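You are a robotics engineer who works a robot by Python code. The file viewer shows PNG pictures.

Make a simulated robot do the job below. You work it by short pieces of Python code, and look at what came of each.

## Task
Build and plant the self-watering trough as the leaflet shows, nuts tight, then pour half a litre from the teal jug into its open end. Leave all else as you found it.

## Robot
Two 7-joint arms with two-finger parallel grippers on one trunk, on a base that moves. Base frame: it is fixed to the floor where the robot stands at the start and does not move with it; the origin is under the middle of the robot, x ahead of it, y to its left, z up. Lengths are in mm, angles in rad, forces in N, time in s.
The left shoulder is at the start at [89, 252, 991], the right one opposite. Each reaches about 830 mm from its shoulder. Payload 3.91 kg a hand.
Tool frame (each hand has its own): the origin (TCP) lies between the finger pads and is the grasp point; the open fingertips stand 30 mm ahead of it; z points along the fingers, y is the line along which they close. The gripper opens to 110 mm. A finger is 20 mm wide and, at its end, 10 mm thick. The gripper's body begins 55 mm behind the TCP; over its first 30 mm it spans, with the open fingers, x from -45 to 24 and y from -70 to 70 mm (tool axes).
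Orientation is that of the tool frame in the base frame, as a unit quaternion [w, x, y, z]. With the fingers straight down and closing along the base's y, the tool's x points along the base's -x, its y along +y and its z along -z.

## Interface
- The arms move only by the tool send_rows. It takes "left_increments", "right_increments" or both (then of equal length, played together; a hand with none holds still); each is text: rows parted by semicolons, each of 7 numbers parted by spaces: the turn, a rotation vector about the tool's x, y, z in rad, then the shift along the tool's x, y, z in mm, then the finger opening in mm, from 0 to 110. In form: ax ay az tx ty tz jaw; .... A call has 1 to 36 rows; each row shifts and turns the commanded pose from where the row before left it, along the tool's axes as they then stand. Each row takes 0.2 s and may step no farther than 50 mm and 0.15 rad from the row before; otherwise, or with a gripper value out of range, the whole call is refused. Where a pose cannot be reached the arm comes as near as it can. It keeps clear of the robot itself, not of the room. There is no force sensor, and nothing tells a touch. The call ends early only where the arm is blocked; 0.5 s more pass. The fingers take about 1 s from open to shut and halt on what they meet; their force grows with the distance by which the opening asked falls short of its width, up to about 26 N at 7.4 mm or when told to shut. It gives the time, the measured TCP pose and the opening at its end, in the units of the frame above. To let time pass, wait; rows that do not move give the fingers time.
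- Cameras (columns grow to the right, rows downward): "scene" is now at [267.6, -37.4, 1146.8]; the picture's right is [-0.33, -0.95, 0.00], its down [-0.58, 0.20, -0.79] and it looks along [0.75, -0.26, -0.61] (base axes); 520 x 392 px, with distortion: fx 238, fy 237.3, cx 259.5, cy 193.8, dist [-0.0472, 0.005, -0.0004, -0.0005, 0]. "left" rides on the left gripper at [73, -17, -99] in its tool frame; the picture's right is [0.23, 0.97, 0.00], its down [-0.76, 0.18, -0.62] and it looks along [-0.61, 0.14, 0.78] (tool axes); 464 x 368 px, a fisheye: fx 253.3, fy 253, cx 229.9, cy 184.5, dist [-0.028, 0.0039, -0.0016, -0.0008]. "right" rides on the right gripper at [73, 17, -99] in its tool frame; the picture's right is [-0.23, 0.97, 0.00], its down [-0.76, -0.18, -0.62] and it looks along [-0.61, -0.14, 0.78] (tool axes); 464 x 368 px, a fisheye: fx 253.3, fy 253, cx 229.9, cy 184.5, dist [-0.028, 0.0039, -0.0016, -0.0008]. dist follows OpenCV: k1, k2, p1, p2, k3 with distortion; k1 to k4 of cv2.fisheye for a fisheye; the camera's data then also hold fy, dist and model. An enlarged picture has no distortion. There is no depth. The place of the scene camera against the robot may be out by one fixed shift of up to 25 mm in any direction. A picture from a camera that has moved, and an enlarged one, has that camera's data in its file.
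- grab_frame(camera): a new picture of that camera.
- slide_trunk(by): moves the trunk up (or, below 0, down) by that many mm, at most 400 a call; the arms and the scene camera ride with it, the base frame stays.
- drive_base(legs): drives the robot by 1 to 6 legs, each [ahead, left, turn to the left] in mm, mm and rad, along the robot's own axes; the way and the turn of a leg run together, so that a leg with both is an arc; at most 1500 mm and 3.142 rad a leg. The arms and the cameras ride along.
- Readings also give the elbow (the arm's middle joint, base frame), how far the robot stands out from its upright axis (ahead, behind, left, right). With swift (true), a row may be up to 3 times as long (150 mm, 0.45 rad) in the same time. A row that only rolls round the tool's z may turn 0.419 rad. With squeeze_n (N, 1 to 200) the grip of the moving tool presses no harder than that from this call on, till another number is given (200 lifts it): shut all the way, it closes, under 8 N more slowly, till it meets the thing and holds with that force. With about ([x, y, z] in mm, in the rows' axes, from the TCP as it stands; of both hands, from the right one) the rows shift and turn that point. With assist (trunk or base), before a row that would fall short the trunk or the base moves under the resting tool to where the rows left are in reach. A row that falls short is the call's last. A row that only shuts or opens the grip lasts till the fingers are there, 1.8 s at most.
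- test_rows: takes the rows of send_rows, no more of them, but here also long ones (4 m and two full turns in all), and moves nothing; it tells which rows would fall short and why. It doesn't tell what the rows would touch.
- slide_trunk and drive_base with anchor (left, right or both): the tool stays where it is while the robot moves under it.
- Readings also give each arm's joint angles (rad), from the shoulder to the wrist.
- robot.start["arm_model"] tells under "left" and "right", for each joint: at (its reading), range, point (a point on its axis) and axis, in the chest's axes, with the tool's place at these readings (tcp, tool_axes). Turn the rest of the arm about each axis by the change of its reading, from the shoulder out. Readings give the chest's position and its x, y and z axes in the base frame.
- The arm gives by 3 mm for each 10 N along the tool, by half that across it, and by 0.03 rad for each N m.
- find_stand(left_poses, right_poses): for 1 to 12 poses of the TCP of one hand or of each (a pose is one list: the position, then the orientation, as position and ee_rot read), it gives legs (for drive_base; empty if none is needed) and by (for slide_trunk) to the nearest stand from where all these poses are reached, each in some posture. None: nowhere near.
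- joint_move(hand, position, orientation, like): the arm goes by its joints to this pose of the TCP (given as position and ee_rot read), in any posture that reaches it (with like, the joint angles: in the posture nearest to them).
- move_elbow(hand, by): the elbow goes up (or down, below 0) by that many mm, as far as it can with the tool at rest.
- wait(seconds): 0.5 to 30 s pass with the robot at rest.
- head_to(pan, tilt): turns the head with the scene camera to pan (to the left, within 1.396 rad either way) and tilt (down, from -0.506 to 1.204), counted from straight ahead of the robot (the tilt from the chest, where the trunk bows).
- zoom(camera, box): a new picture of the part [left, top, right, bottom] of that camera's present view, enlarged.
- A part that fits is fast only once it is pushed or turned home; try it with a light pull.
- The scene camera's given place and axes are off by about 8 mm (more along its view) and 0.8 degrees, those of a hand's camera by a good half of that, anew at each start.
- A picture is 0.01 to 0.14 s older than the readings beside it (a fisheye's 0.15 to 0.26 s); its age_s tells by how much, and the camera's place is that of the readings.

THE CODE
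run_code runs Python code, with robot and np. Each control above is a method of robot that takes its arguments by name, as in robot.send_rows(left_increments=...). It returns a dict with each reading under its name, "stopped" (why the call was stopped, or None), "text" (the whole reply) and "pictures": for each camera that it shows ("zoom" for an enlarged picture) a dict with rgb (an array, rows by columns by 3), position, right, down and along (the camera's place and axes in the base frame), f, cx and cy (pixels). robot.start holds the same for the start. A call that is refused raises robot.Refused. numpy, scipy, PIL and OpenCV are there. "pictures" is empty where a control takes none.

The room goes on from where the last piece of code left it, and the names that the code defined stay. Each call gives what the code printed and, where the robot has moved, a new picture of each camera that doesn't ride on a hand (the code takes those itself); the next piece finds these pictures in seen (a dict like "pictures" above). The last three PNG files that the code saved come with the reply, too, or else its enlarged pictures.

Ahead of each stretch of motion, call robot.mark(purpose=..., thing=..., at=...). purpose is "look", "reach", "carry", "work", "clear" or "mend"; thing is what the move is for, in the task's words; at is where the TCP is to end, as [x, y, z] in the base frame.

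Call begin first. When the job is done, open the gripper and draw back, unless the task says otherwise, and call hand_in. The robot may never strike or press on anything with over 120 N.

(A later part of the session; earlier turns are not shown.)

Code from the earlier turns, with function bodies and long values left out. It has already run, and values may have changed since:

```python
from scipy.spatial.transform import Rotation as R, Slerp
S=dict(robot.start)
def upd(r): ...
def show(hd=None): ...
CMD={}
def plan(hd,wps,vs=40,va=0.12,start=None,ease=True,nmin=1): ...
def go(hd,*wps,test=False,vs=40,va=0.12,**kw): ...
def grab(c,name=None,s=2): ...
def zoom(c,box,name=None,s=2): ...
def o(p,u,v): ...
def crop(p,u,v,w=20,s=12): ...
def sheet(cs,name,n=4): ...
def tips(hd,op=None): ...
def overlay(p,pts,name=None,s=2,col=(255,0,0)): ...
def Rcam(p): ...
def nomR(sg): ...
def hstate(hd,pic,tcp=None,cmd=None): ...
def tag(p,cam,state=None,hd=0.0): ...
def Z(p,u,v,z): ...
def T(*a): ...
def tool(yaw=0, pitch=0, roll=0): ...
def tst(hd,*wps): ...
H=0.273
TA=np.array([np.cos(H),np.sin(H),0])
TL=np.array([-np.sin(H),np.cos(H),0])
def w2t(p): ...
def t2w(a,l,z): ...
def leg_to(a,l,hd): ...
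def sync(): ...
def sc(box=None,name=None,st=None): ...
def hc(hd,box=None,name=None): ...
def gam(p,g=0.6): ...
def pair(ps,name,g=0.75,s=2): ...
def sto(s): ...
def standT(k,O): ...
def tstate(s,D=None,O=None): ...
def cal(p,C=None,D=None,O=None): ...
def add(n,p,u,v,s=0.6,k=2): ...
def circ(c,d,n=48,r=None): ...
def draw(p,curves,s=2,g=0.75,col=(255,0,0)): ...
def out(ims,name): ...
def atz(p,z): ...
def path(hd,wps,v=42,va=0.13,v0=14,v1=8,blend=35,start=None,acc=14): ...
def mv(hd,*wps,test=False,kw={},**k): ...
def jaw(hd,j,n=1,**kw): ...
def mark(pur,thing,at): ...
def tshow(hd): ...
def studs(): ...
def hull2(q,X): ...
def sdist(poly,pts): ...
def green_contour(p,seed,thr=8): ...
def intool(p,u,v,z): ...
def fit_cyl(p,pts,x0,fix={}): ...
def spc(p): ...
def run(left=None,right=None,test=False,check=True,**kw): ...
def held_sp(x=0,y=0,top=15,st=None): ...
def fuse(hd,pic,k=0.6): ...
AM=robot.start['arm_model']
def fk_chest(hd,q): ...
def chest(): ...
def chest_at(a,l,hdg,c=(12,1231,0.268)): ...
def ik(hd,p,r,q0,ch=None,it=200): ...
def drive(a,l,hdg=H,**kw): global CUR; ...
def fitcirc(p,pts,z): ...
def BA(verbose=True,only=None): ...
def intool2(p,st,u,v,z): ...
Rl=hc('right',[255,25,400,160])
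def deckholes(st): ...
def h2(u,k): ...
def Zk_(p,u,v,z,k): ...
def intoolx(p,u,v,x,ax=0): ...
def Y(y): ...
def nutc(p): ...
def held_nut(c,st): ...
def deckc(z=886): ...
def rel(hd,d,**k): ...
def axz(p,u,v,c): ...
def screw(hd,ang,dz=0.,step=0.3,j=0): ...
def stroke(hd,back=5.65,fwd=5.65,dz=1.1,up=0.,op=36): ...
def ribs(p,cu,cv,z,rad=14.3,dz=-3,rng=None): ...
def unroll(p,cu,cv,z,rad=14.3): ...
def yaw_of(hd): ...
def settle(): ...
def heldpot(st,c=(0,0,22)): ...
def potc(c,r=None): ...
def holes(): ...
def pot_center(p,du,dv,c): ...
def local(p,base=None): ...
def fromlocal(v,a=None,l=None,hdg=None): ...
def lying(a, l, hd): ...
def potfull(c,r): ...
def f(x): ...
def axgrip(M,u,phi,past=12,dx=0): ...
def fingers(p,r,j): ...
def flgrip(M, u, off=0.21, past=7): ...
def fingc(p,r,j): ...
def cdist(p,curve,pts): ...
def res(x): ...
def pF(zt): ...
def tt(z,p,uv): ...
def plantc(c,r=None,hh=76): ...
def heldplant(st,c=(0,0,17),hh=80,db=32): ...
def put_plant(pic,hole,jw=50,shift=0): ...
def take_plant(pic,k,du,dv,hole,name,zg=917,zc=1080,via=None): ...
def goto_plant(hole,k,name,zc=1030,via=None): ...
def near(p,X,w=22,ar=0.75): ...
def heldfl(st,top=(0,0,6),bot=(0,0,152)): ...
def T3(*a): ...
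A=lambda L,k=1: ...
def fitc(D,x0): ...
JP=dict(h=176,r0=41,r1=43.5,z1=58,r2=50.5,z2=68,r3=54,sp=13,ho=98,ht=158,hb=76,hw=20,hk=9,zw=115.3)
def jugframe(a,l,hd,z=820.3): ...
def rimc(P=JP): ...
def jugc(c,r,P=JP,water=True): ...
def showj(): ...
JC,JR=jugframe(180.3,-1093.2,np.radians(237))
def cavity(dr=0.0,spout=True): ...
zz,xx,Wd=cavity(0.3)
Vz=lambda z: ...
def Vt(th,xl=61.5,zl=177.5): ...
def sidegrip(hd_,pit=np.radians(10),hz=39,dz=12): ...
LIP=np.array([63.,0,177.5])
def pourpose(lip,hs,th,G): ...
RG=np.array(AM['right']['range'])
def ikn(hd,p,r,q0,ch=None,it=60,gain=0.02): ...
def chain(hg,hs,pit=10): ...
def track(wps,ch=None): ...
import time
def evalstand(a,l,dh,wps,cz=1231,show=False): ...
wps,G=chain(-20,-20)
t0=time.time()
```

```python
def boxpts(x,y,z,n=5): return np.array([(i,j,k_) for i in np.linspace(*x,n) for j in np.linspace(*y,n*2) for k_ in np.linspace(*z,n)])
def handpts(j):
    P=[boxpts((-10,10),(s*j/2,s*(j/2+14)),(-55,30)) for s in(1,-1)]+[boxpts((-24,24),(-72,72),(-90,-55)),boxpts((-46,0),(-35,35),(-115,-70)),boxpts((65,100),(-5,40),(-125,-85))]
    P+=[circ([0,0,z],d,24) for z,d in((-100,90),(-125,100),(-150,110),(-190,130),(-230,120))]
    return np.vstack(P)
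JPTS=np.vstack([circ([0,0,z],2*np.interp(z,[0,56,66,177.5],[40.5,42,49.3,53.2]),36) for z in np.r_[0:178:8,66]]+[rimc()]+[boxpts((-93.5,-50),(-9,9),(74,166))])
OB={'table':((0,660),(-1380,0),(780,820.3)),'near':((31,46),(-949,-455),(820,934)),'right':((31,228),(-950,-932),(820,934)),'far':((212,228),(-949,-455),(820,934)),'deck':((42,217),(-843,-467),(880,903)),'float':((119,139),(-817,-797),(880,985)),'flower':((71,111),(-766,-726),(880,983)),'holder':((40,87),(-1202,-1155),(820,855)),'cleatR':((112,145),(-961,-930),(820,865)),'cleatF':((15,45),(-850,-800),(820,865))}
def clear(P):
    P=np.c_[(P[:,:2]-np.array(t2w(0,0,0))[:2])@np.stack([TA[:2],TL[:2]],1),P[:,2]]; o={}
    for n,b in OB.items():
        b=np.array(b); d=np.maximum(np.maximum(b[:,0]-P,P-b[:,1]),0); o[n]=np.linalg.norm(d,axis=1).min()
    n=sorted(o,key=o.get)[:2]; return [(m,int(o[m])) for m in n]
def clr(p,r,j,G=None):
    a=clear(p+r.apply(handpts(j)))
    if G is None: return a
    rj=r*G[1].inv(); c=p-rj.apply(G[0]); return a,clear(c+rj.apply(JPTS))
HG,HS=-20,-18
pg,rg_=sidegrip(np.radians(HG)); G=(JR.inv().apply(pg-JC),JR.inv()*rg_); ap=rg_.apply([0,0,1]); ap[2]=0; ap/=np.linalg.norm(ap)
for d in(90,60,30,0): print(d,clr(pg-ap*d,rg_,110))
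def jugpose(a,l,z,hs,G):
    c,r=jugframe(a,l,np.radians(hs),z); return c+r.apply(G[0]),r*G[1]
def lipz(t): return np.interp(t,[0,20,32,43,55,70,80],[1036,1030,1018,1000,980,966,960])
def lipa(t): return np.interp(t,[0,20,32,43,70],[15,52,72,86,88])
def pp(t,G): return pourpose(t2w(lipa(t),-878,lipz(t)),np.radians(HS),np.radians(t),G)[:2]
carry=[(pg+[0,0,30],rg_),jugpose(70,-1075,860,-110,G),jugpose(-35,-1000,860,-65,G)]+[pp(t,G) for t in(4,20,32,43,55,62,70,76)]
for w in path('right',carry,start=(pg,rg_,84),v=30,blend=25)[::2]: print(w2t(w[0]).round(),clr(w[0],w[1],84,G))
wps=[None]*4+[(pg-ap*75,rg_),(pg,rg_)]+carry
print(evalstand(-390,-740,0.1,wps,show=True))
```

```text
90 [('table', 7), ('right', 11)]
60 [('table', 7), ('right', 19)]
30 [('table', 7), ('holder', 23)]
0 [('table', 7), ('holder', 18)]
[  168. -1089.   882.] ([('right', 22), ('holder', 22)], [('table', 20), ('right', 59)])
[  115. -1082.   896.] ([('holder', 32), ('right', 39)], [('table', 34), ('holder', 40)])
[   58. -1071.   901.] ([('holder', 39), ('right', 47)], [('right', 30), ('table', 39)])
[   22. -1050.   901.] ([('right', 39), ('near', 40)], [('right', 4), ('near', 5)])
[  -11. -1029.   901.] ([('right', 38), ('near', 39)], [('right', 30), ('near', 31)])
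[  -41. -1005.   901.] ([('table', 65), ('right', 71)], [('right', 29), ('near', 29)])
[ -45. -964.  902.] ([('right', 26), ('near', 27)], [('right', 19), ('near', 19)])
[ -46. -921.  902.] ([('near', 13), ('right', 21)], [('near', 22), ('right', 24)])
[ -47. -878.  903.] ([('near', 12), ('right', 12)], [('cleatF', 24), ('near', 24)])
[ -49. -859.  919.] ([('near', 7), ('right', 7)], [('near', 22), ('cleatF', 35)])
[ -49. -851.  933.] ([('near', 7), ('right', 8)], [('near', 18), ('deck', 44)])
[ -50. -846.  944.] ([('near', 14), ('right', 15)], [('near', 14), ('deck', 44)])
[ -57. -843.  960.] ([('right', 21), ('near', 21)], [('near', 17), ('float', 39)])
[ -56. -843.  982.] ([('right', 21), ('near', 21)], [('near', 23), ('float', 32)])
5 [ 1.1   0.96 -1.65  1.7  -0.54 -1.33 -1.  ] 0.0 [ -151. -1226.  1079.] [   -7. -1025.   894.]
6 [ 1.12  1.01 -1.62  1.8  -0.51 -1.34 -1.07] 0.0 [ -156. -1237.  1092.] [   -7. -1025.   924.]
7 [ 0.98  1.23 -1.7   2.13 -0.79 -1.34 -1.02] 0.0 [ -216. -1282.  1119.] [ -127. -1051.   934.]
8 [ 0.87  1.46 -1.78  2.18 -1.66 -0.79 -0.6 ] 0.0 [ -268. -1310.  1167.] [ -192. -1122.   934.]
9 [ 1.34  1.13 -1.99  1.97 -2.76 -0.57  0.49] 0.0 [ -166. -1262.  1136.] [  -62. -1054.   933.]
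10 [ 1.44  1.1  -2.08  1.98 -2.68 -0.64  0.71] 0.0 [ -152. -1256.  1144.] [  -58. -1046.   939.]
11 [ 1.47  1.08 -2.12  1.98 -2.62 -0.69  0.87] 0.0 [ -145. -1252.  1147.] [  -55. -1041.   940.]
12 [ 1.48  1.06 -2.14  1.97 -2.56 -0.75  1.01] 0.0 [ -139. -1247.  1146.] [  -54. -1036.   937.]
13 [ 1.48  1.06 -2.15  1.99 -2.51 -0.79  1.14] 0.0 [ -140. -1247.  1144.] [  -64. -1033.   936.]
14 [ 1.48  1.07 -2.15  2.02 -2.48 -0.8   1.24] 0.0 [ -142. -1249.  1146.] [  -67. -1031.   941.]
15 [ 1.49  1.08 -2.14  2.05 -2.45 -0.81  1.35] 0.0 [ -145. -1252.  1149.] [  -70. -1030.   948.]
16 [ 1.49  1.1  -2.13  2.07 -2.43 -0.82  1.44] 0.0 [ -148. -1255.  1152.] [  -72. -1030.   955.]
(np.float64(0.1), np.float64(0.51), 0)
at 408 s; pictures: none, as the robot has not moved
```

```python
HG,HS=-19,-30
pg,rg_=sidegrip(np.radians(HG),np.radians(14),41,12); G=(JR.inv().apply(pg-JC),JR.inv()*rg_); ap=rg_.apply([0,0,1]); ap[2]=0; ap/=np.linalg.norm(ap)
for d,zz_ in((75,60),(70,0),(35,0),(0,0)): print(d,clr(pg-ap*d+[0,0,zz_],rg_,110))
def lipz(t): return np.interp(t,[0,20,32,43,55,70,80],[1058,1044,1028,1008,987,972,965])
def lipa(t): return np.interp(t,[0,20,32,43,70],[10,50,70,85,87])
def lipl(t): return np.interp(t,[0,20,43],[-900,-886,-877])
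def pp(t,G): return pourpose(t2w(lipa(t),lipl(t),lipz(t)),np.radians(HS),np.radians(t),G)[:2]
carry=[(pg+[0,0,45],rg_),jugpose(70,-1075,885,-110,G),jugpose(-35,-1000,885,-70,G)]+[pp(t,G) for t in(4,20,32,43,55,62,70,76)]
for w in path('right',carry,start=(pg,rg_,84),v=30,blend=25)[::2]: print(w2t(w[0]).round(),clr(w[0],w[1],84,G))
wps=[None]*4+[(pg-ap*75,rg_),(pg,rg_)]+carry
for st in((-390,-740,0.1),(-390,-740,0.25),(-400,-780,0.2),(-350,-720,0.1),(-430,-760,0.2)): print(st,evalstand(*st,wps))
print(evalstand(-400,-760,0.2,wps,show=True))
```

```text
75 [('right', 16), ('near', 17)]
70 [('table', 16), ('right', 18)]
35 [('table', 16), ('holder', 21)]
0 [('table', 16), ('holder', 17)]
[  169. -1089.   884.] ([('right', 23), ('near', 24)], [('table', 20), ('right', 59)])
[  130. -1084.   916.] ([('right', 40), ('near', 43)], [('holder', 49), ('right', 51)])
[   73. -1076.   926.] ([('right', 46), ('near', 47)], [('right', 42), ('holder', 46)])
[   28. -1054.   929.] ([('right', 44), ('near', 46)], [('right', 26), ('near', 26)])
[   -9. -1030.   929.] ([('right', 34), ('near', 34)], [('right', 36), ('near', 36)])
[  -42. -1002.   929.] ([('right', 70), ('near', 70)], [('right', 33), ('near', 33)])
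[ -46. -956.  928.] ([('right', 23), ('near', 24)], [('right', 24), ('near', 24)])
[ -47. -908.  927.] ([('near', 13), ('right', 24)], [('near', 25), ('right', 33)])
[ -46. -862.  931.] ([('near', 15), ('right', 20)], [('near', 25), ('cleatF', 30)])
[ -43. -839.  942.] ([('near', 13), ('right', 18)], [('near', 20), ('cleatF', 40)])
[ -39. -823.  950.] ([('near', 9), ('right', 17)], [('near', 15), ('deck', 44)])
[ -43. -816.  959.] ([('near', 21), ('right', 32)], [('near', 16), ('flower', 41)])
[ -45. -814.  979.] ([('right', 31), ('near', 31)], [('near', 23), ('float', 32)])
[ -44. -815.  994.] ([('right', 28), ('near', 28)], [('float', 28), ('near', 29)])
(-390, -740, 0.1) (np.float64(0.19), np.float64(0.33), 0)
(-390, -740, 0.25) (np.float64(0.15), np.float64(0.38), 0)
(-400, -780, 0.2) (np.float64(0.13), np.float64(0.28), 0)
(-350, -720, 0.1) (np.float64(0.16), np.float64(0.35), 0)
(-430, -760, 0.2) (np.float64(0.2), np.float64(0.33), 0)
5 [ 1.1   1.06 -1.66  1.8  -0.45 -1.36 -1.01] 0.0 [ -129. -1243.  1096.] [   -5. -1029.   910.]
6 [ 1.14  1.13 -1.61  1.92 -0.39 -1.38 -1.1 ] 0.0 [ -136. -1258.  1116.] [   -5. -1029.   955.]
7 [ 1.    1.36 -1.69  2.28 -0.67 -1.38 -1.07] 0.0 [ -193. -1300.  1149.] [ -125. -1055.   975.]
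8 [ 0.85  1.55 -1.78  2.36 -1.38 -0.87 -0.85] 0.0 [ -240. -1324.  1193.] [ -197. -1110.   975.]
9 [ 1.11  1.31 -1.75  2.2  -2.25 -0.32 -0.01] 0.0 [ -176. -1292.  1145.] [  -96. -1051.   969.]
10 [ 1.2   1.23 -1.82  2.18 -2.25 -0.37  0.28] 0.0 [ -153. -1277.  1136.] [  -84. -1028.   967.]
11 [ 1.24  1.17 -1.86  2.15 -2.23 -0.44  0.48] 0.0 [ -140. -1266.  1131.] [  -77. -1016.   962.]
12 [ 1.26  1.13 -1.88  2.12 -2.21 -0.51  0.65] 0.0 [ -129. -1257.  1126.] [  -72. -1006.   955.]
13 [ 1.25  1.11 -1.9   2.12 -2.18 -0.58  0.79] 0.0 [ -127. -1253.  1121.] [  -79. -1001.   950.]
14 [ 1.25  1.11 -1.89  2.14 -2.16 -0.61  0.89] 0.0 [ -127. -1254.  1121.] [ -82. -999.  953.]
15 [ 1.25  1.12 -1.89  2.15 -2.14 -0.65  0.99] 0.0 [ -128. -1255.  1122.] [ -84. -998.  957.]
16 [ 1.24  1.13 -1.87  2.17 -2.12 -0.67  1.08] 0.0 [ -130. -1256.  1124.] [ -85. -997.  962.]
(np.float64(0.15), np.float64(0.32), 0)
at 408 s; pictures: none, as the robot has not moved
```

```python
def lipz(t): return np.interp(t,[0,20,32,43,55,70,80],[1060,1050,1036,1016,993,975,967])
def lipa(t): return np.interp(t,[0,20,32,43,70],[6,46,66,82,87])
mv('right',(CMD['right'][0]+[0,0,85],None,55),v=40)
mark('reach','teal jug',pg)
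drive(-390,-730,H+0.15)
upd(robot.head_to(pan=-0.55,tilt=0.72))
s0=sc(); cs=jugc(JC,JR)+holes()
out([draw(s0,cs,s=3)],'a.png')
```

```text
right at t [ 129.4 -806.7 1066.8] err [ 0.6 -1.4  1.3] [-0.001 -0.004  0.001] open 54.8
base [-387.621 -728.674    0.   ] 0.14099999999999996 None
left t [-116.697 -348.544 1081.6  ] q [1.998, 1.377, -1.587, 2.323, -1.454, 1.656, -0.639] elbow [-349.089 -140.792 1242.8  ] [2.269, -3.665]
right t [  16.308 -819.652 1066.8  ] q [1.97, 0.684, -1.632, 2.072, 1.672, -1.541, 0.831] elbow [  -29.002 -1121.306  1261.5  ] [2.094, -3.84]
at 414 s; pictures: scene, a.png
```

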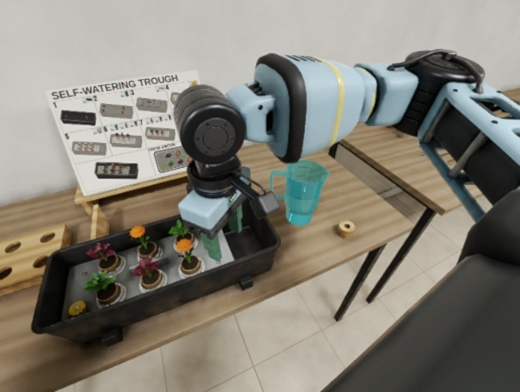

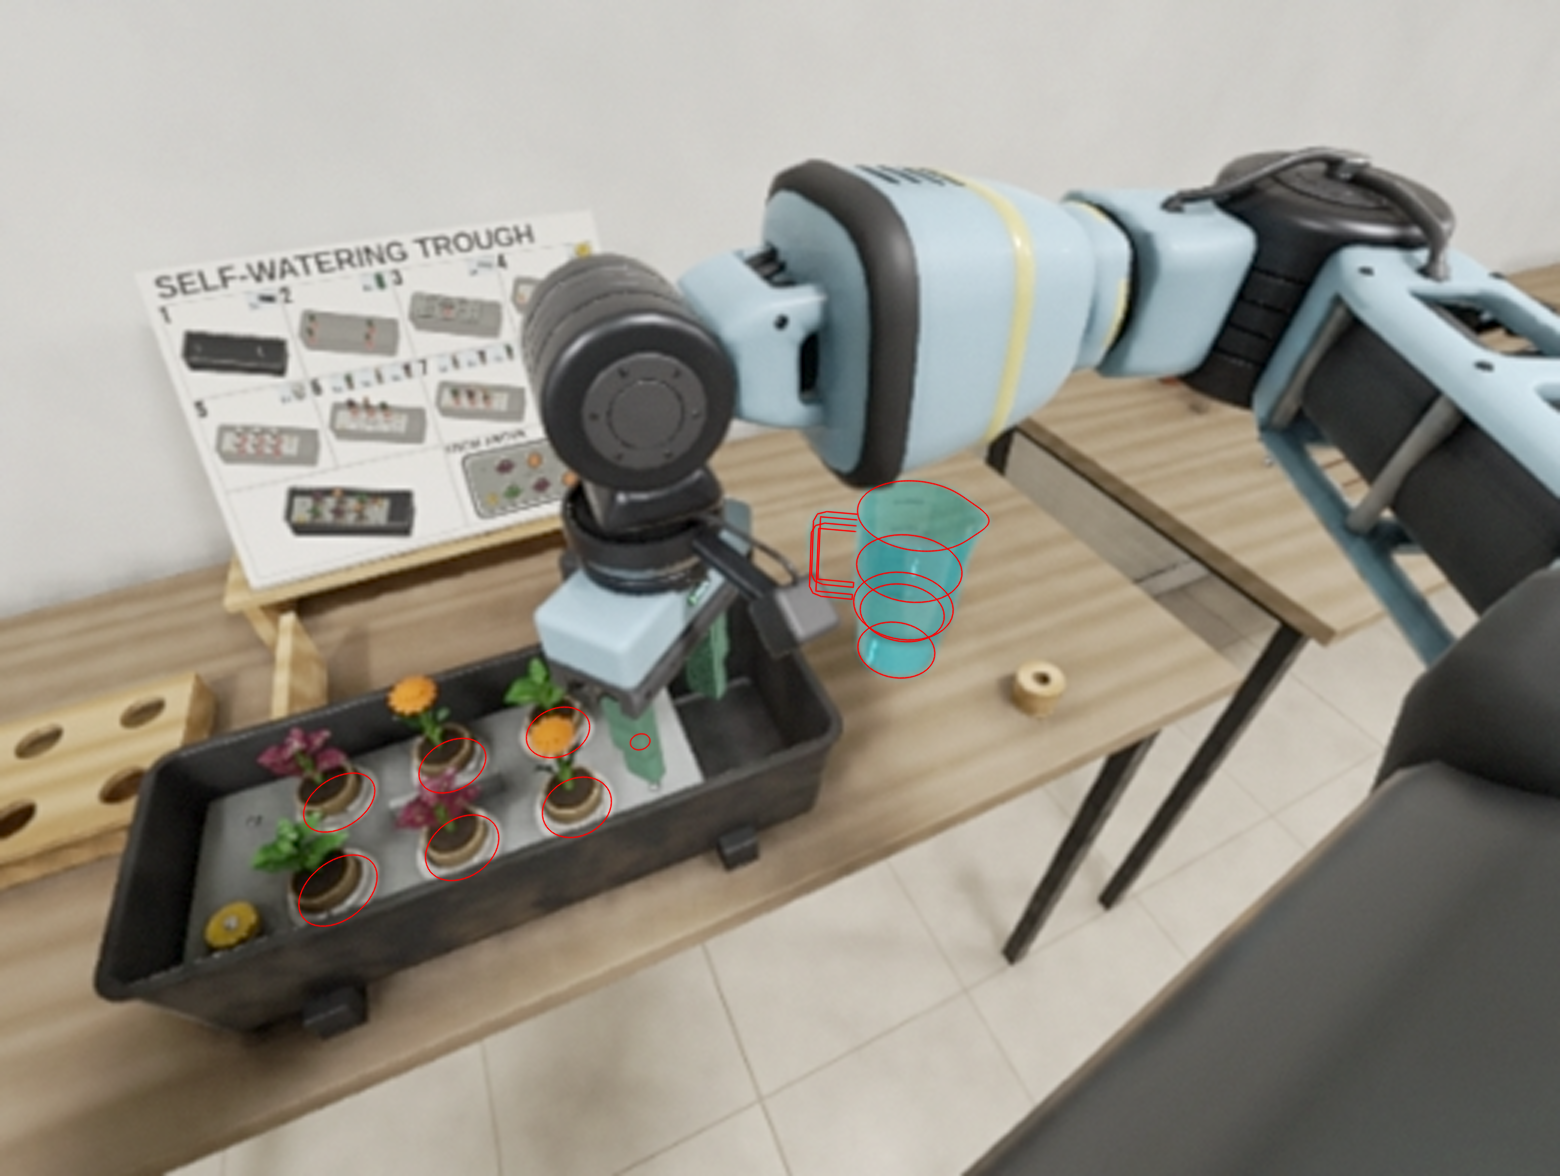

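```python
def jugclear(p,r,j):
    P=p+r.apply(handpts(j)); d=np.linalg.norm(P[:,None,:]-(JC+JR.apply(JPTS))[None,::2,:],axis=2); return int(d.min())
r0=CMD['right'][1]
# half turn the way that leaves wrist room for the pour
def mid(s): 
    yaw=0.1+(np.radians(HG)+np.pi-0.1)*s; return tool(H+yaw,-np.radians(76)*s**1.3)
print((mid(1).inv()*rg_).magnitude())
appr=[(t2w(25,-910,1070),mid(0.33),75),(t2w(45,-1000,1045),mid(0.66),95),(pg-ap*92+[0,0,105],mid(0.96),110),(pg-ap*72+[0,0,25],rg_,110),(pg-ap*62,rg_,110)]
seq=path('right',appr,v=40,va=0.145,blend=30); print(len(seq))
for w in seq[::2]: print(w2t(w[0]).round(),clr(w[0],w[1],w[2]),jugclear(*w))
carry=[(pg+[0,0,45],rg_),jugpose(70,-1075,885,-110,G),jugpose(-40,-1000,885,-70,G)]+[pp(t,G) for t in(4,20,32,43,55,62,70,76)]
print(tst('right',*seq[1::2],appr[-1],(pg,rg_),*carry))
```

```text
2.8044638678160435e-16
21
[  18. -835. 1067.] [('float', 94), ('flower', 95)] 211
[  23. -890. 1069.] [('near', 104), ('right', 105)] 158
[  29. -927. 1065.] [('right', 100), ('near', 102)] 122
[  35. -953. 1058.] [('right', 96), ('near', 98)] 98
[  40. -979. 1051.] [('right', 95), ('near', 102)] 78
[   47. -1003.  1040.] [('right', 90), ('near', 106)] 61
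[   59. -1022.  1017.] [('right', 78), ('near', 87)] 46
[   70. -1040.   994.] [('right', 53), ('near', 53)] 37
[   83. -1058.   965.] [('right', 31), ('near', 33)] 31
[  100. -1065.   897.] [('right', 16), ('near', 17)] 27
[  111. -1069.   864.] [('table', 16), ('holder', 19)] 27
every row is in reach
at 414 s; pictures: scene
```

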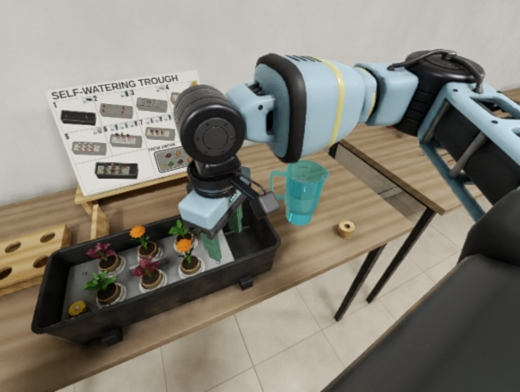

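```python
appr=[(t2w(25,-910,1070),mid(0.33),75),(t2w(45,-1005,1045),mid(0.66),95),(pg-ap*88+[0,0,115],mid(0.96),110),(pg-ap*74+[0,0,78]-TL*4,rg_,110)]
mv('right',*appr,v=40,va=0.14,blend=30)
settle()
Rx=hc('right'); s0=sc(); Zx=sc(near(s0,JC+[-30,0,70],70)); cs=jugc(JC,JR)
out([draw(Rx,cs),draw(Zx,cs)],'a.png'); tshow('right')
```

```text
right at t [  101.1 -1068.    942. ] err [ 1.3  1.7 -0.2] [-0.002 -0.001 -0.007] open 108.8
right t [  101.086 -1068.007   943.   ] q [1.848, 1.035, -2.517, 2.178, -0.272, -1.616, -0.806] elbow [ -106.162 -1224.421  1206.3  ] [4.189, -2.094]
at 419 s; pictures: scene, a.png
```

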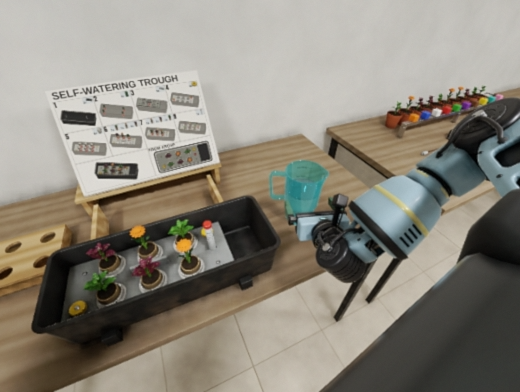

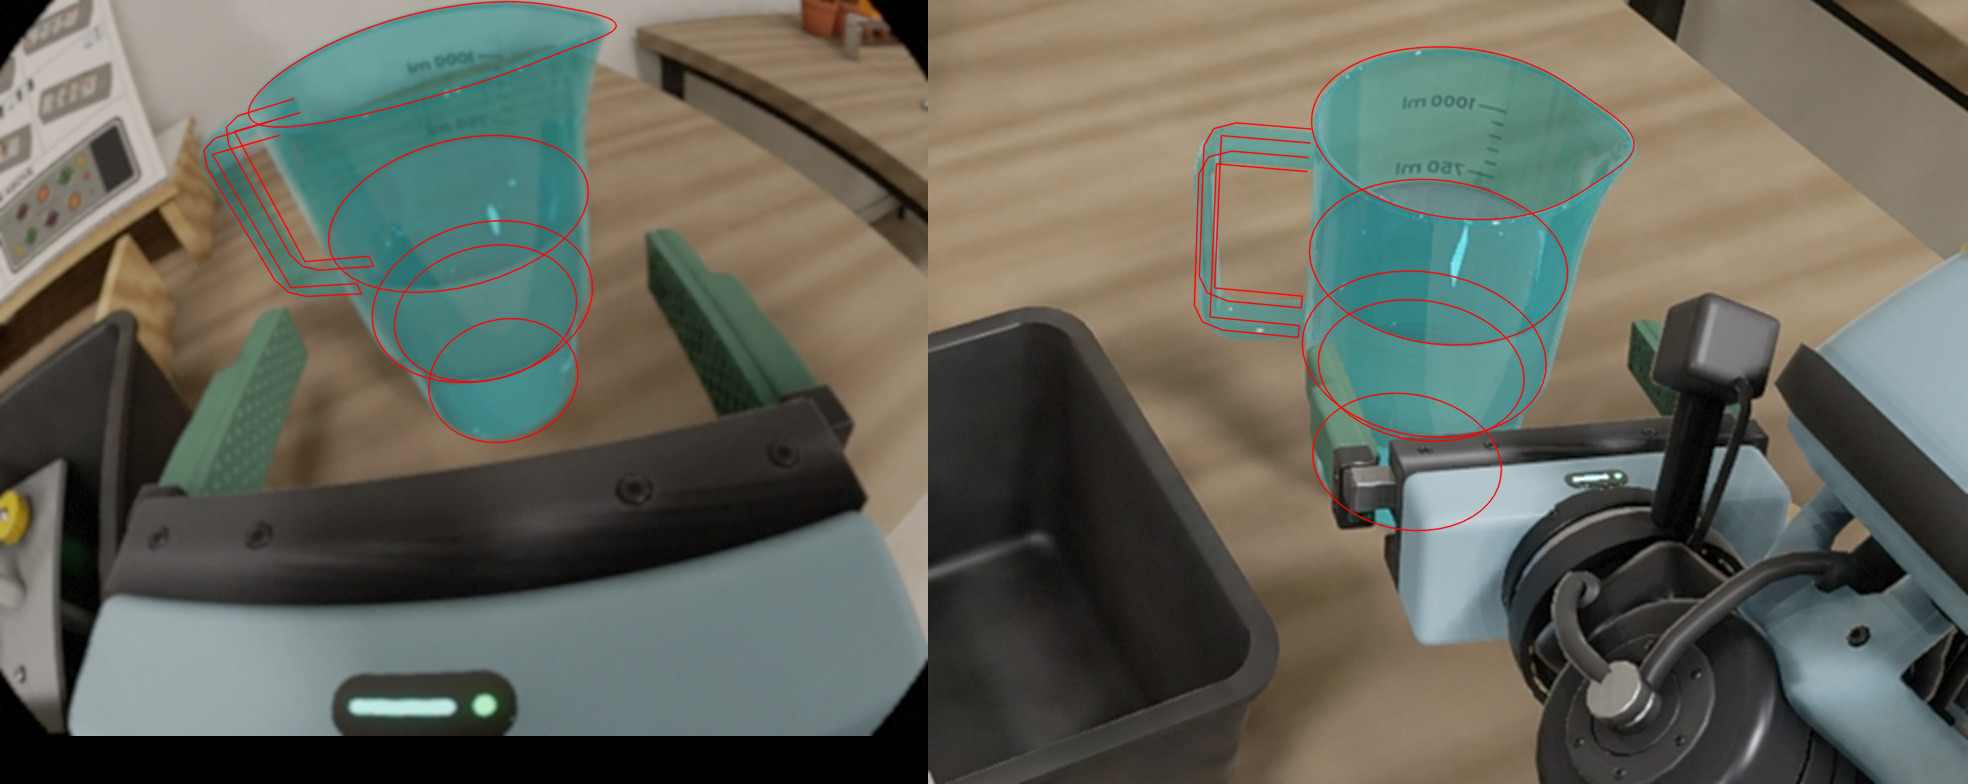

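```python
Rj4=hc('right',[100,0,330,230]); Zj4=sc(near(s0,JC+[0,0,95],45,0.9))
fuse('right',Rx)
mv('right',(pg-ap*66+[0,0,4]-TL*2,rg_),(pg-ap*25,rg_),(pg,rg_,104),v=26,v1=6,blend=25)
settle()
Rx=hc('right'); s0=sc(); Zx=sc(near(s0,JC+[-30,0,70],70)); cs=jugc(JC,JR)
out([draw(Rx,cs),draw(Zx,cs)],'a.png'); out([draw(Rj4,[],g=1),draw(Zj4,[],g=1)],'b.png'); tshow('right')
```

```text
right at t [  167.7 -1089.4   863.3] err [-1.5 -0.4 -0.9] [-0.004  0.002  0.002] open 103.6
right t [  167.573 -1089.427   863.1  ] q [1.452, 0.984, -2.138, 1.756, -0.368, -1.363, -0.803] elbow [ -109.205 -1210.069  1138.7  ] [4.189, -2.443]
at 421 s; pictures: scene, a.png, b.png
```

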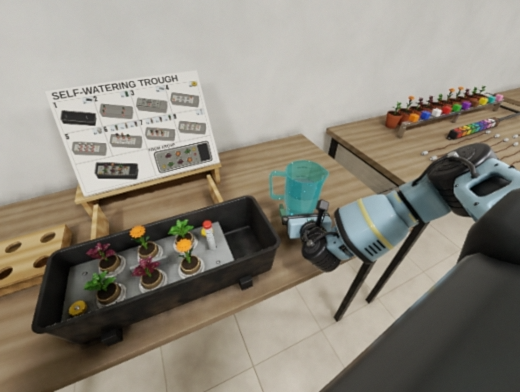

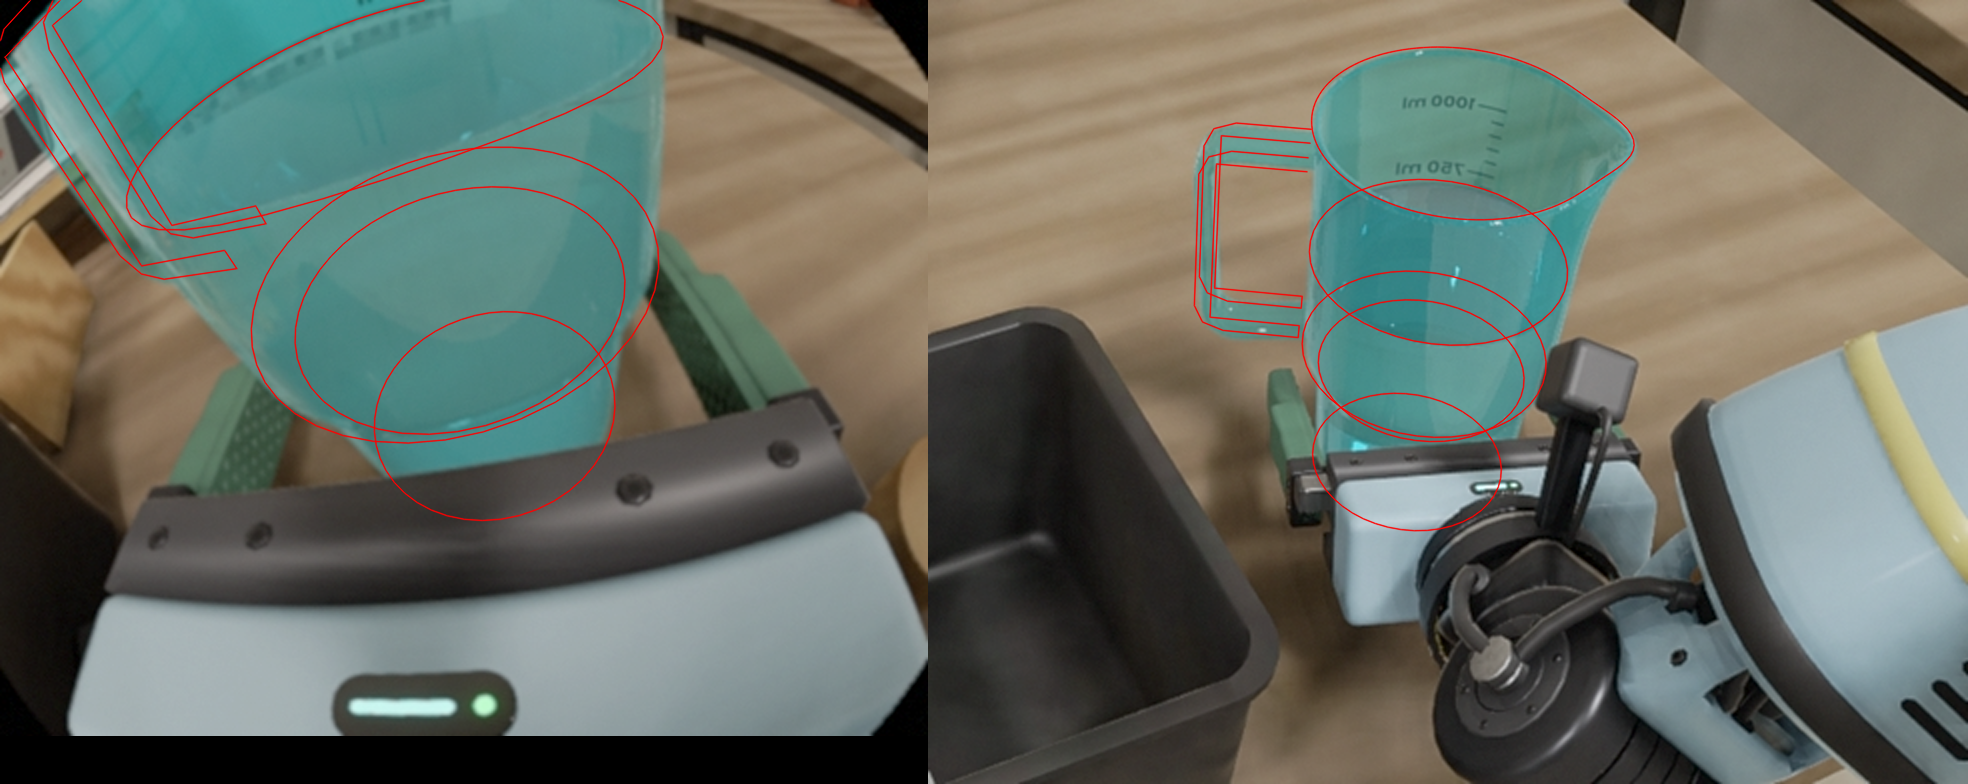

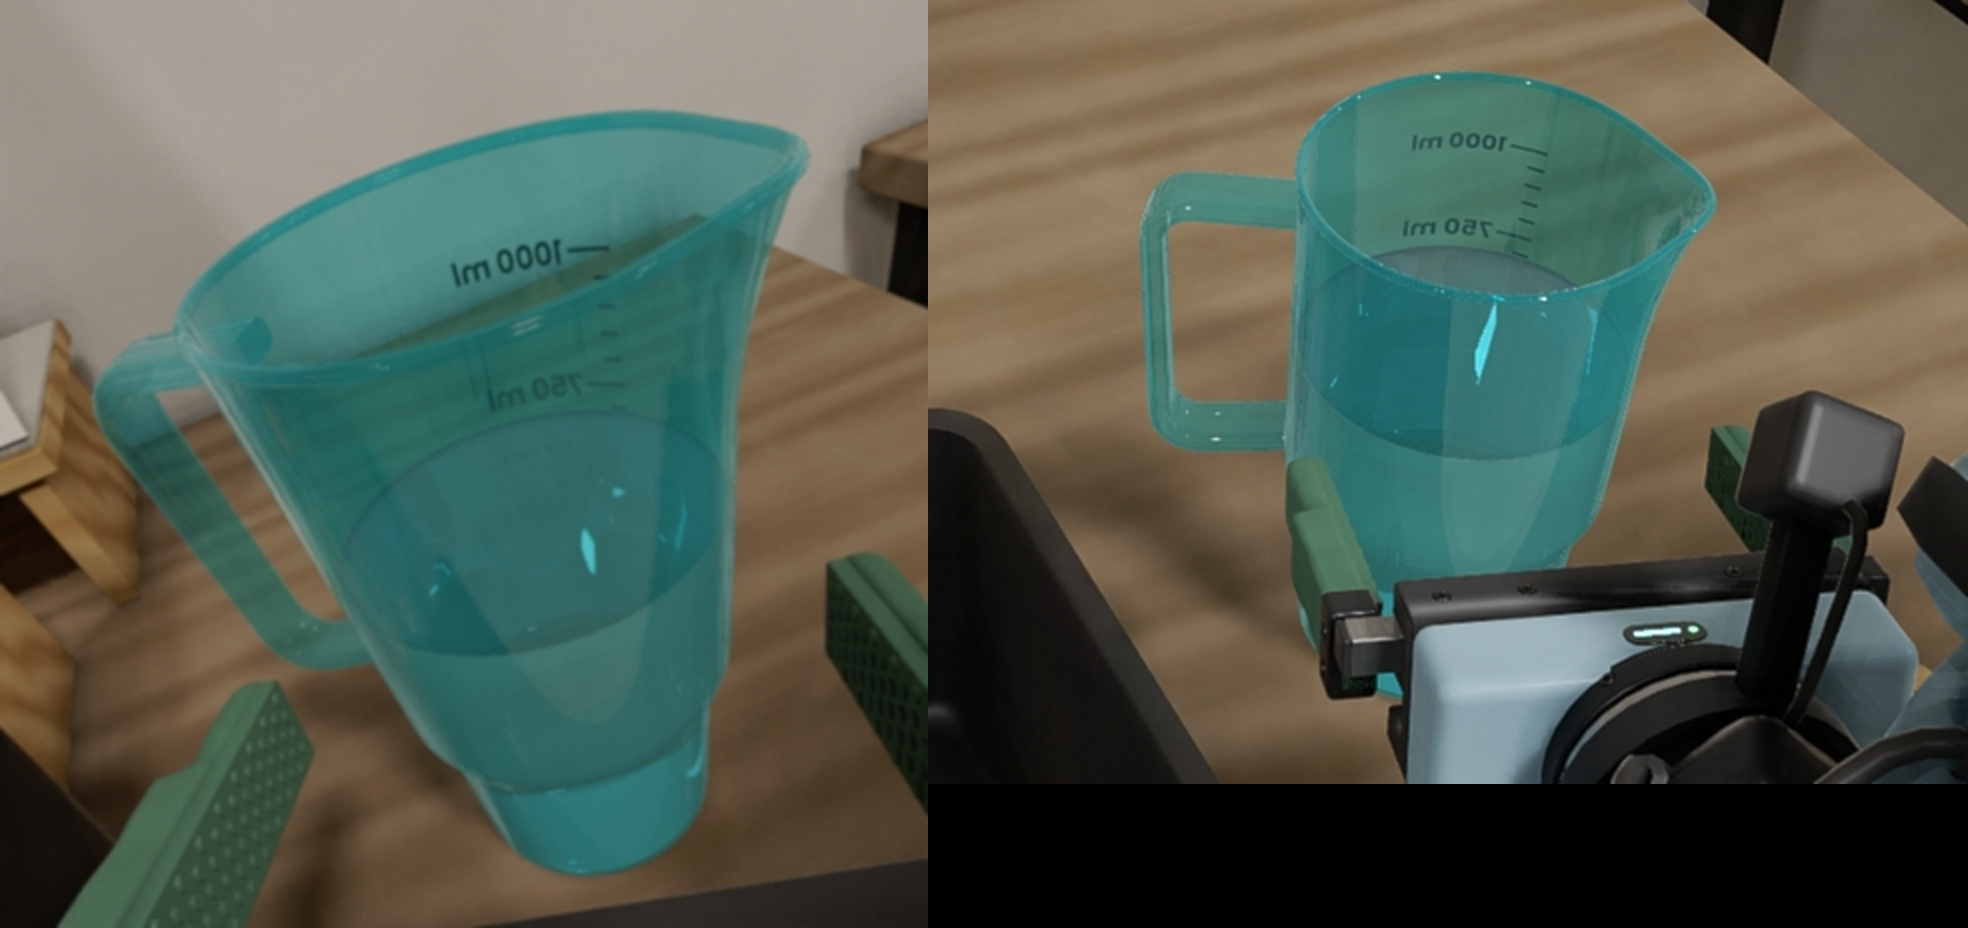

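```python
jaw('right',0,squeeze_n=200)
mark('carry','teal jug',pp(43,G)[0])
mv('right',(pg+[0,0,22],rg_),v=10,v0=5,v1=5)
settle()
def heldjug(st,G):
    tp,tr=tstate(st); rj=tr*G[1].inv(); return tp-rj.apply(G[0]),rj
Rx=hc('right'); s0=sc(); Zx=sc(near(s0,JC+[-30,0,90],70)); cs=jugc(*heldjug(Rx['state'],G))
out([draw(Rx,cs),draw(Zx,cs)],'a.png'); tshow('right')
```

```text
right at t [  167.4 -1089.2   863.1] err [-1.8 -0.3 -1.1] [-0.001  0.002  0.002] open 85.1
right at t [  167.8 -1088.5   886. ] err [-1.6  0.5 -0.2] [-0.001 -0.004  0.001] open 85.1
right t [  167.966 -1088.394   886.   ] q [1.494, 1.028, -2.121, 1.824, -0.347, -1.361, -0.859] elbow [ -112.629 -1219.703  1147.8  ] [5.934, -2.269]
at 424 s; pictures: scene, a.png
```

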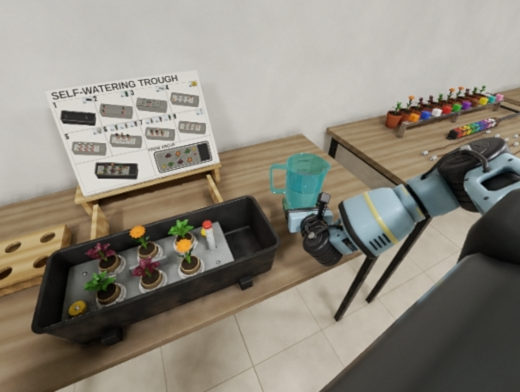

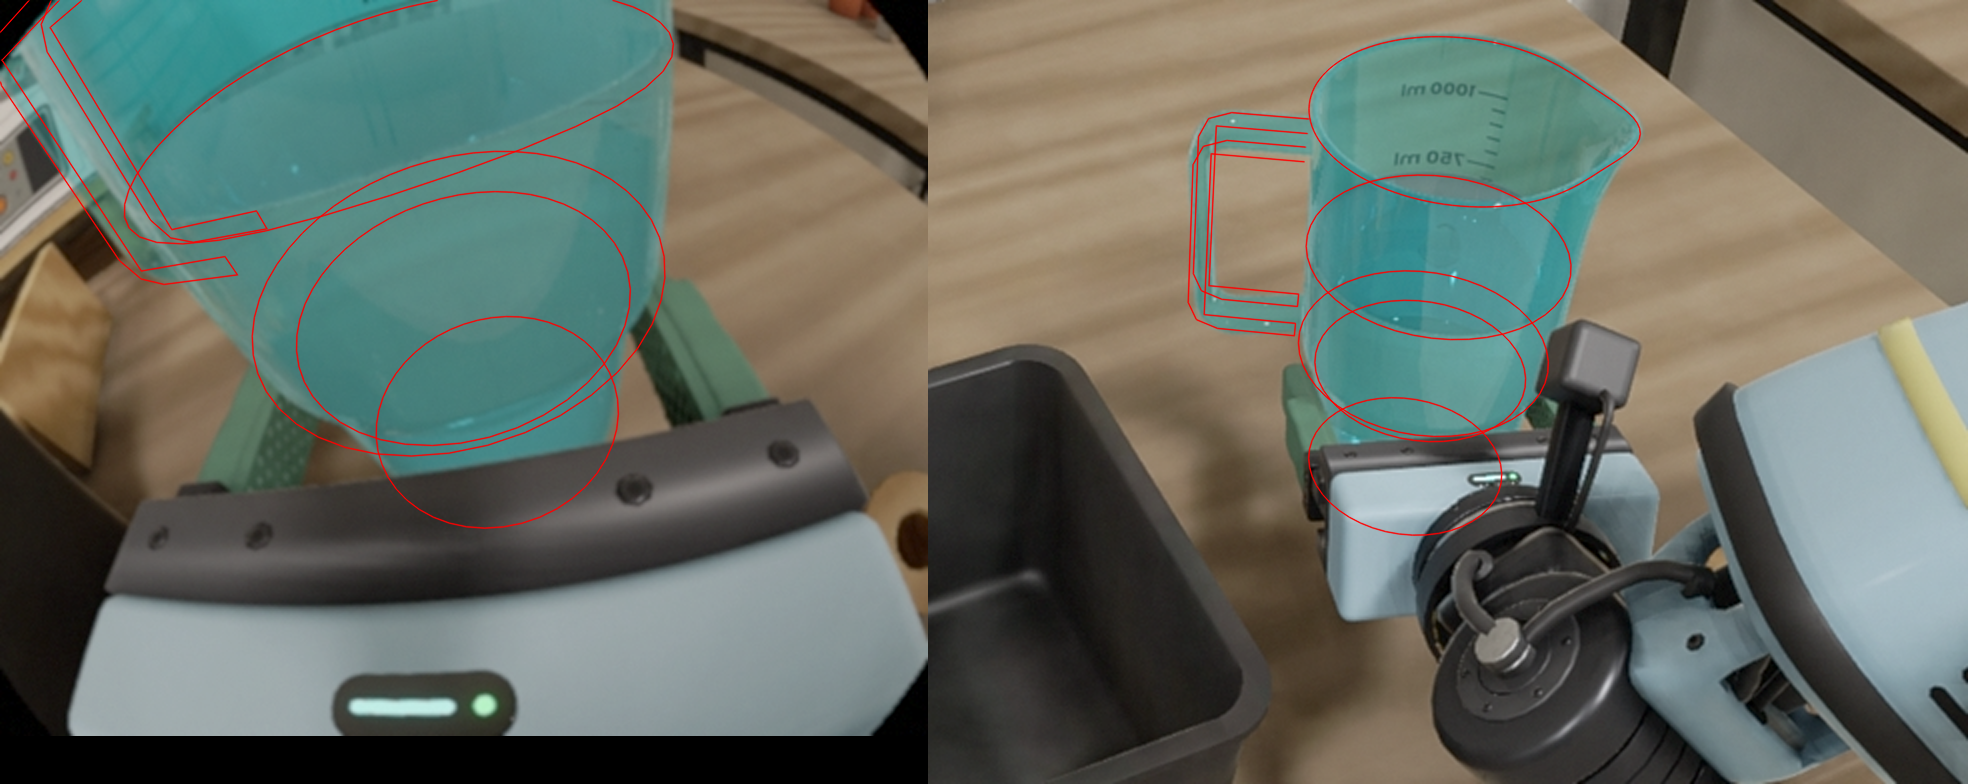

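```python
G=(JR.inv().apply(t2w(167.5,-1089.3,863.1)-JC),JR.inv()*rg_)
fuse('right',Rx)
carry=[(pg+[0,0,48]-ap*10,rg_),jugpose(70,-1075,885,-110,G),jugpose(-42,-1000,885,-70,G)]+[pp(t,G) for t in(4,20,30,36)]
seq=path('right',carry,v=26,va=0.095,v0=6,v1=5,acc=5,blend=35); print(len(seq),min(min(c[0][1] for c in clr(w[0],w[1],85,G)) for w in seq))
run(right=seq)
settle()
def waterline(c,r,V):
    up=r.inv().apply([0,0,1.]); t=np.linspace(-np.pi,np.pi,91)
    th=np.arctan2(-up[0],up[2]); hg=(zz[:,None]*np.cos(th)-xx[None,:]*np.sin(th)).ravel(); o=np.argsort(hg); d=np.interp(V,np.cumsum(Wd.ravel()[o]),hg[o])
    zs=np.arange(3,177.6,0.25); P=[]
    for a in t:
        rr=np.interp(zs,[3,56,66,177.5],[39.1,40.6,47.9,51.8])+10*np.exp(-(a/0.36)**2)*np.clip((zs-135)/42.5,0,1)**1.5
        X=np.stack([rr*np.cos(a),rr*np.sin(a),zs],1); f=X@up-d; i=np.argmin(abs(f))
        if abs(f[i])<1: P.append(X[i])
    return c+r.apply(np.array(P))
def look(V,w=60,extra=[]):
    global Rx,s0,Zx
    Rx=hc('right'); s0=sc(); c,r=heldjug(Rx['state'],G); Zx=sc(near(s0,c+r.apply([10,0,115]),w))
    cs=[x for i,x in enumerate(jugc(c,r,water=False)) if i in(0,3,4)]+[waterline(c,r,v) for v in V]
    up=r.inv().apply([0,0,1.]); print('tilt',np.degrees(np.arctan2(-up[0],up[2])).round(2),'side',np.degrees(np.arcsin(up[1])).round(2),'lip',w2t(c+r.apply(LIP)).round(1),'keeps',Vt(np.arctan2(-up[0],up[2])).round())
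    out([draw(Rx,cs),draw(Zx,cs)],'a.png'); out([draw(Rx,[],g=1),draw(Zx,[],g=1)],'b.png')
look([695]); tshow('right')
```

```text
29 14
right at t [ -45.4 -827.7  952. ] err [-0.5 -0.6 -2.6] [ 0.004  0.001 -0.003] open 85.1
tilt 35.87 side 0.24 lip [  71.1 -879.9 1027.3] keeps 841.0
right t [ -45.283 -827.849  952.2  ] q [1.527, 1.14, -2.187, 2.131, -2.238, -0.576, 0.576] elbow [ -142.127 -1241.974  1159.1  ] [2.618, -4.014]
at 431 s; pictures: scene, a.png, b.png
```

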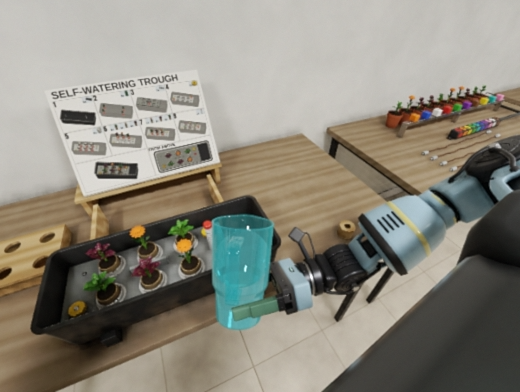

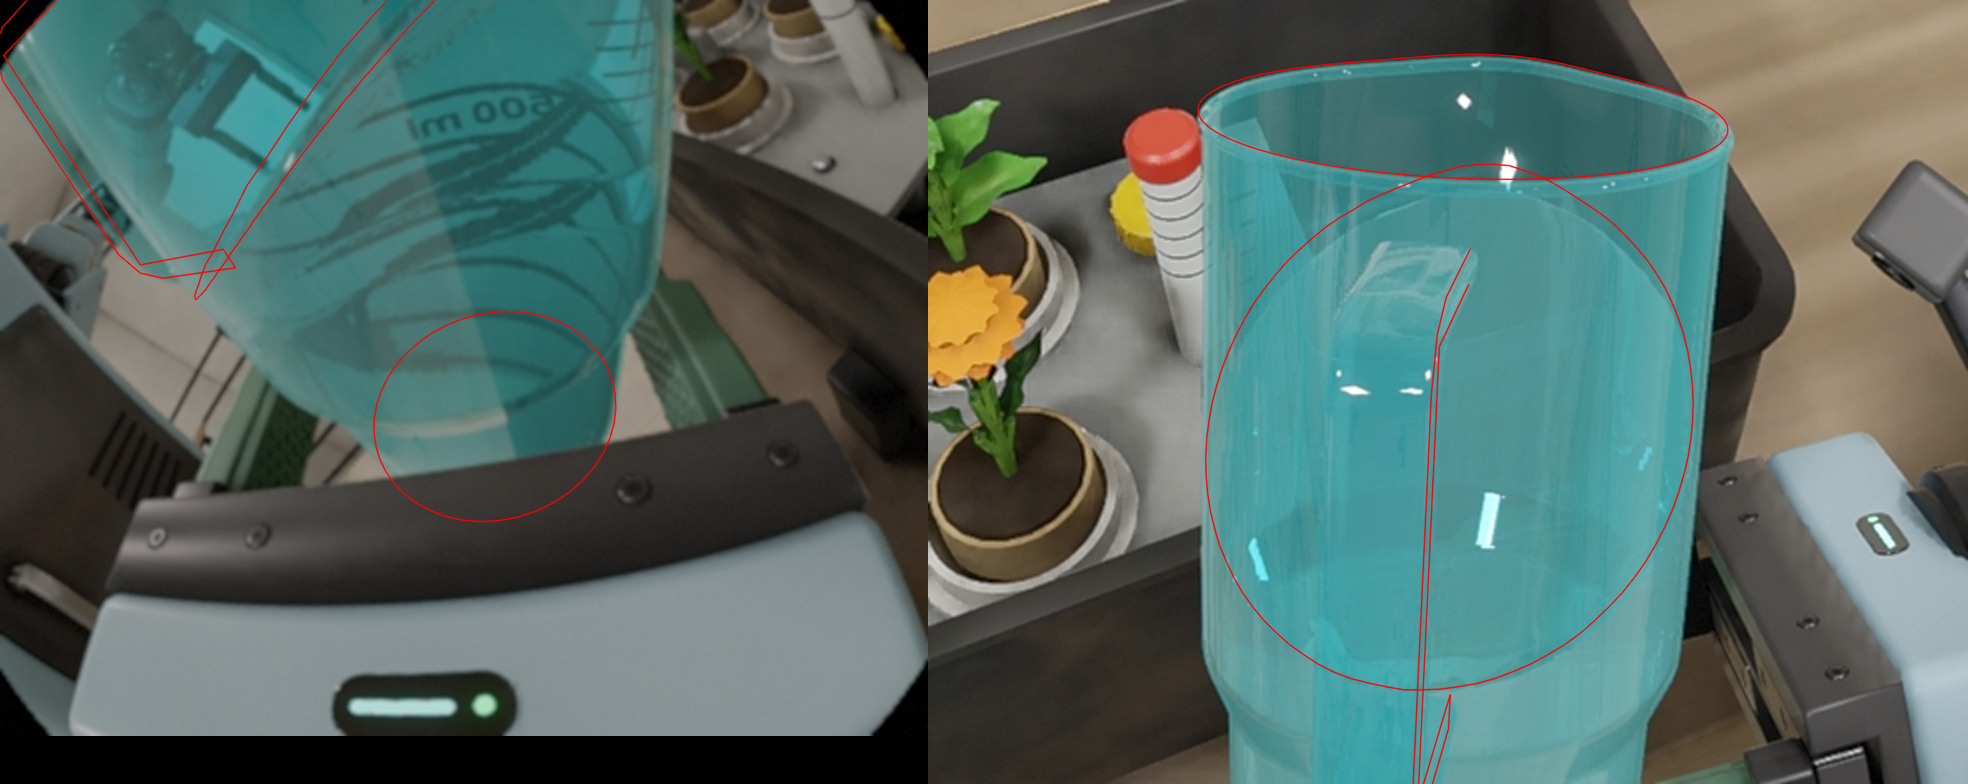

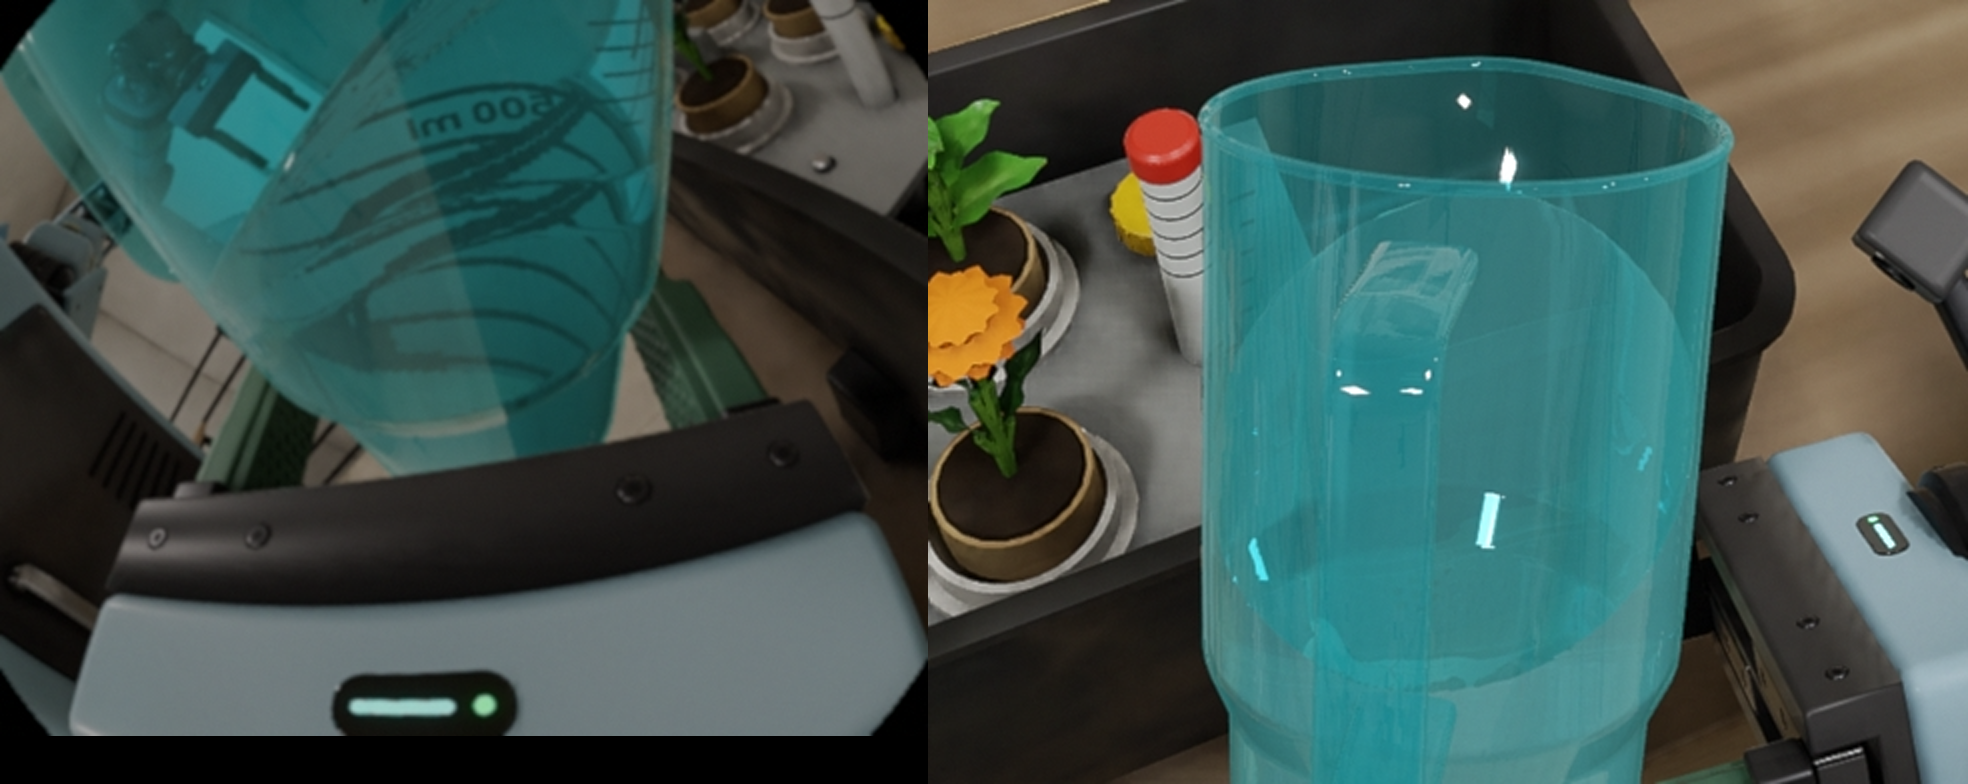

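```python
fuse('right',Rx,k=0.5)
mark('work','half a litre from the teal jug',pp(68,G)[0])
angs=[37.5,39.5,41.5,43.3,44.8,46,47,48,49,50,51,52,53]
run(right=[pp(t,G)+(0,) for t in angs])
look([600,650],w=65); tshow('right')
```

```text
right at t [ -46.5 -818.7  963.6] err [ 0.8 -2.1  0.5] [-0.004 -0.004 -0.006] open 85.1
tilt 52.61 side -0.26 lip [  83.8 -877.3  997.5] keeps 577.0
right t [ -46.458 -818.693  963.6  ] q [1.52, 1.096, -2.197, 2.122, -2.182, -0.672, 0.792] elbow [ -129.982 -1234.575  1156.4  ] [2.269, -4.363]
at 434 s; pictures: scene, a.png, b.png
```

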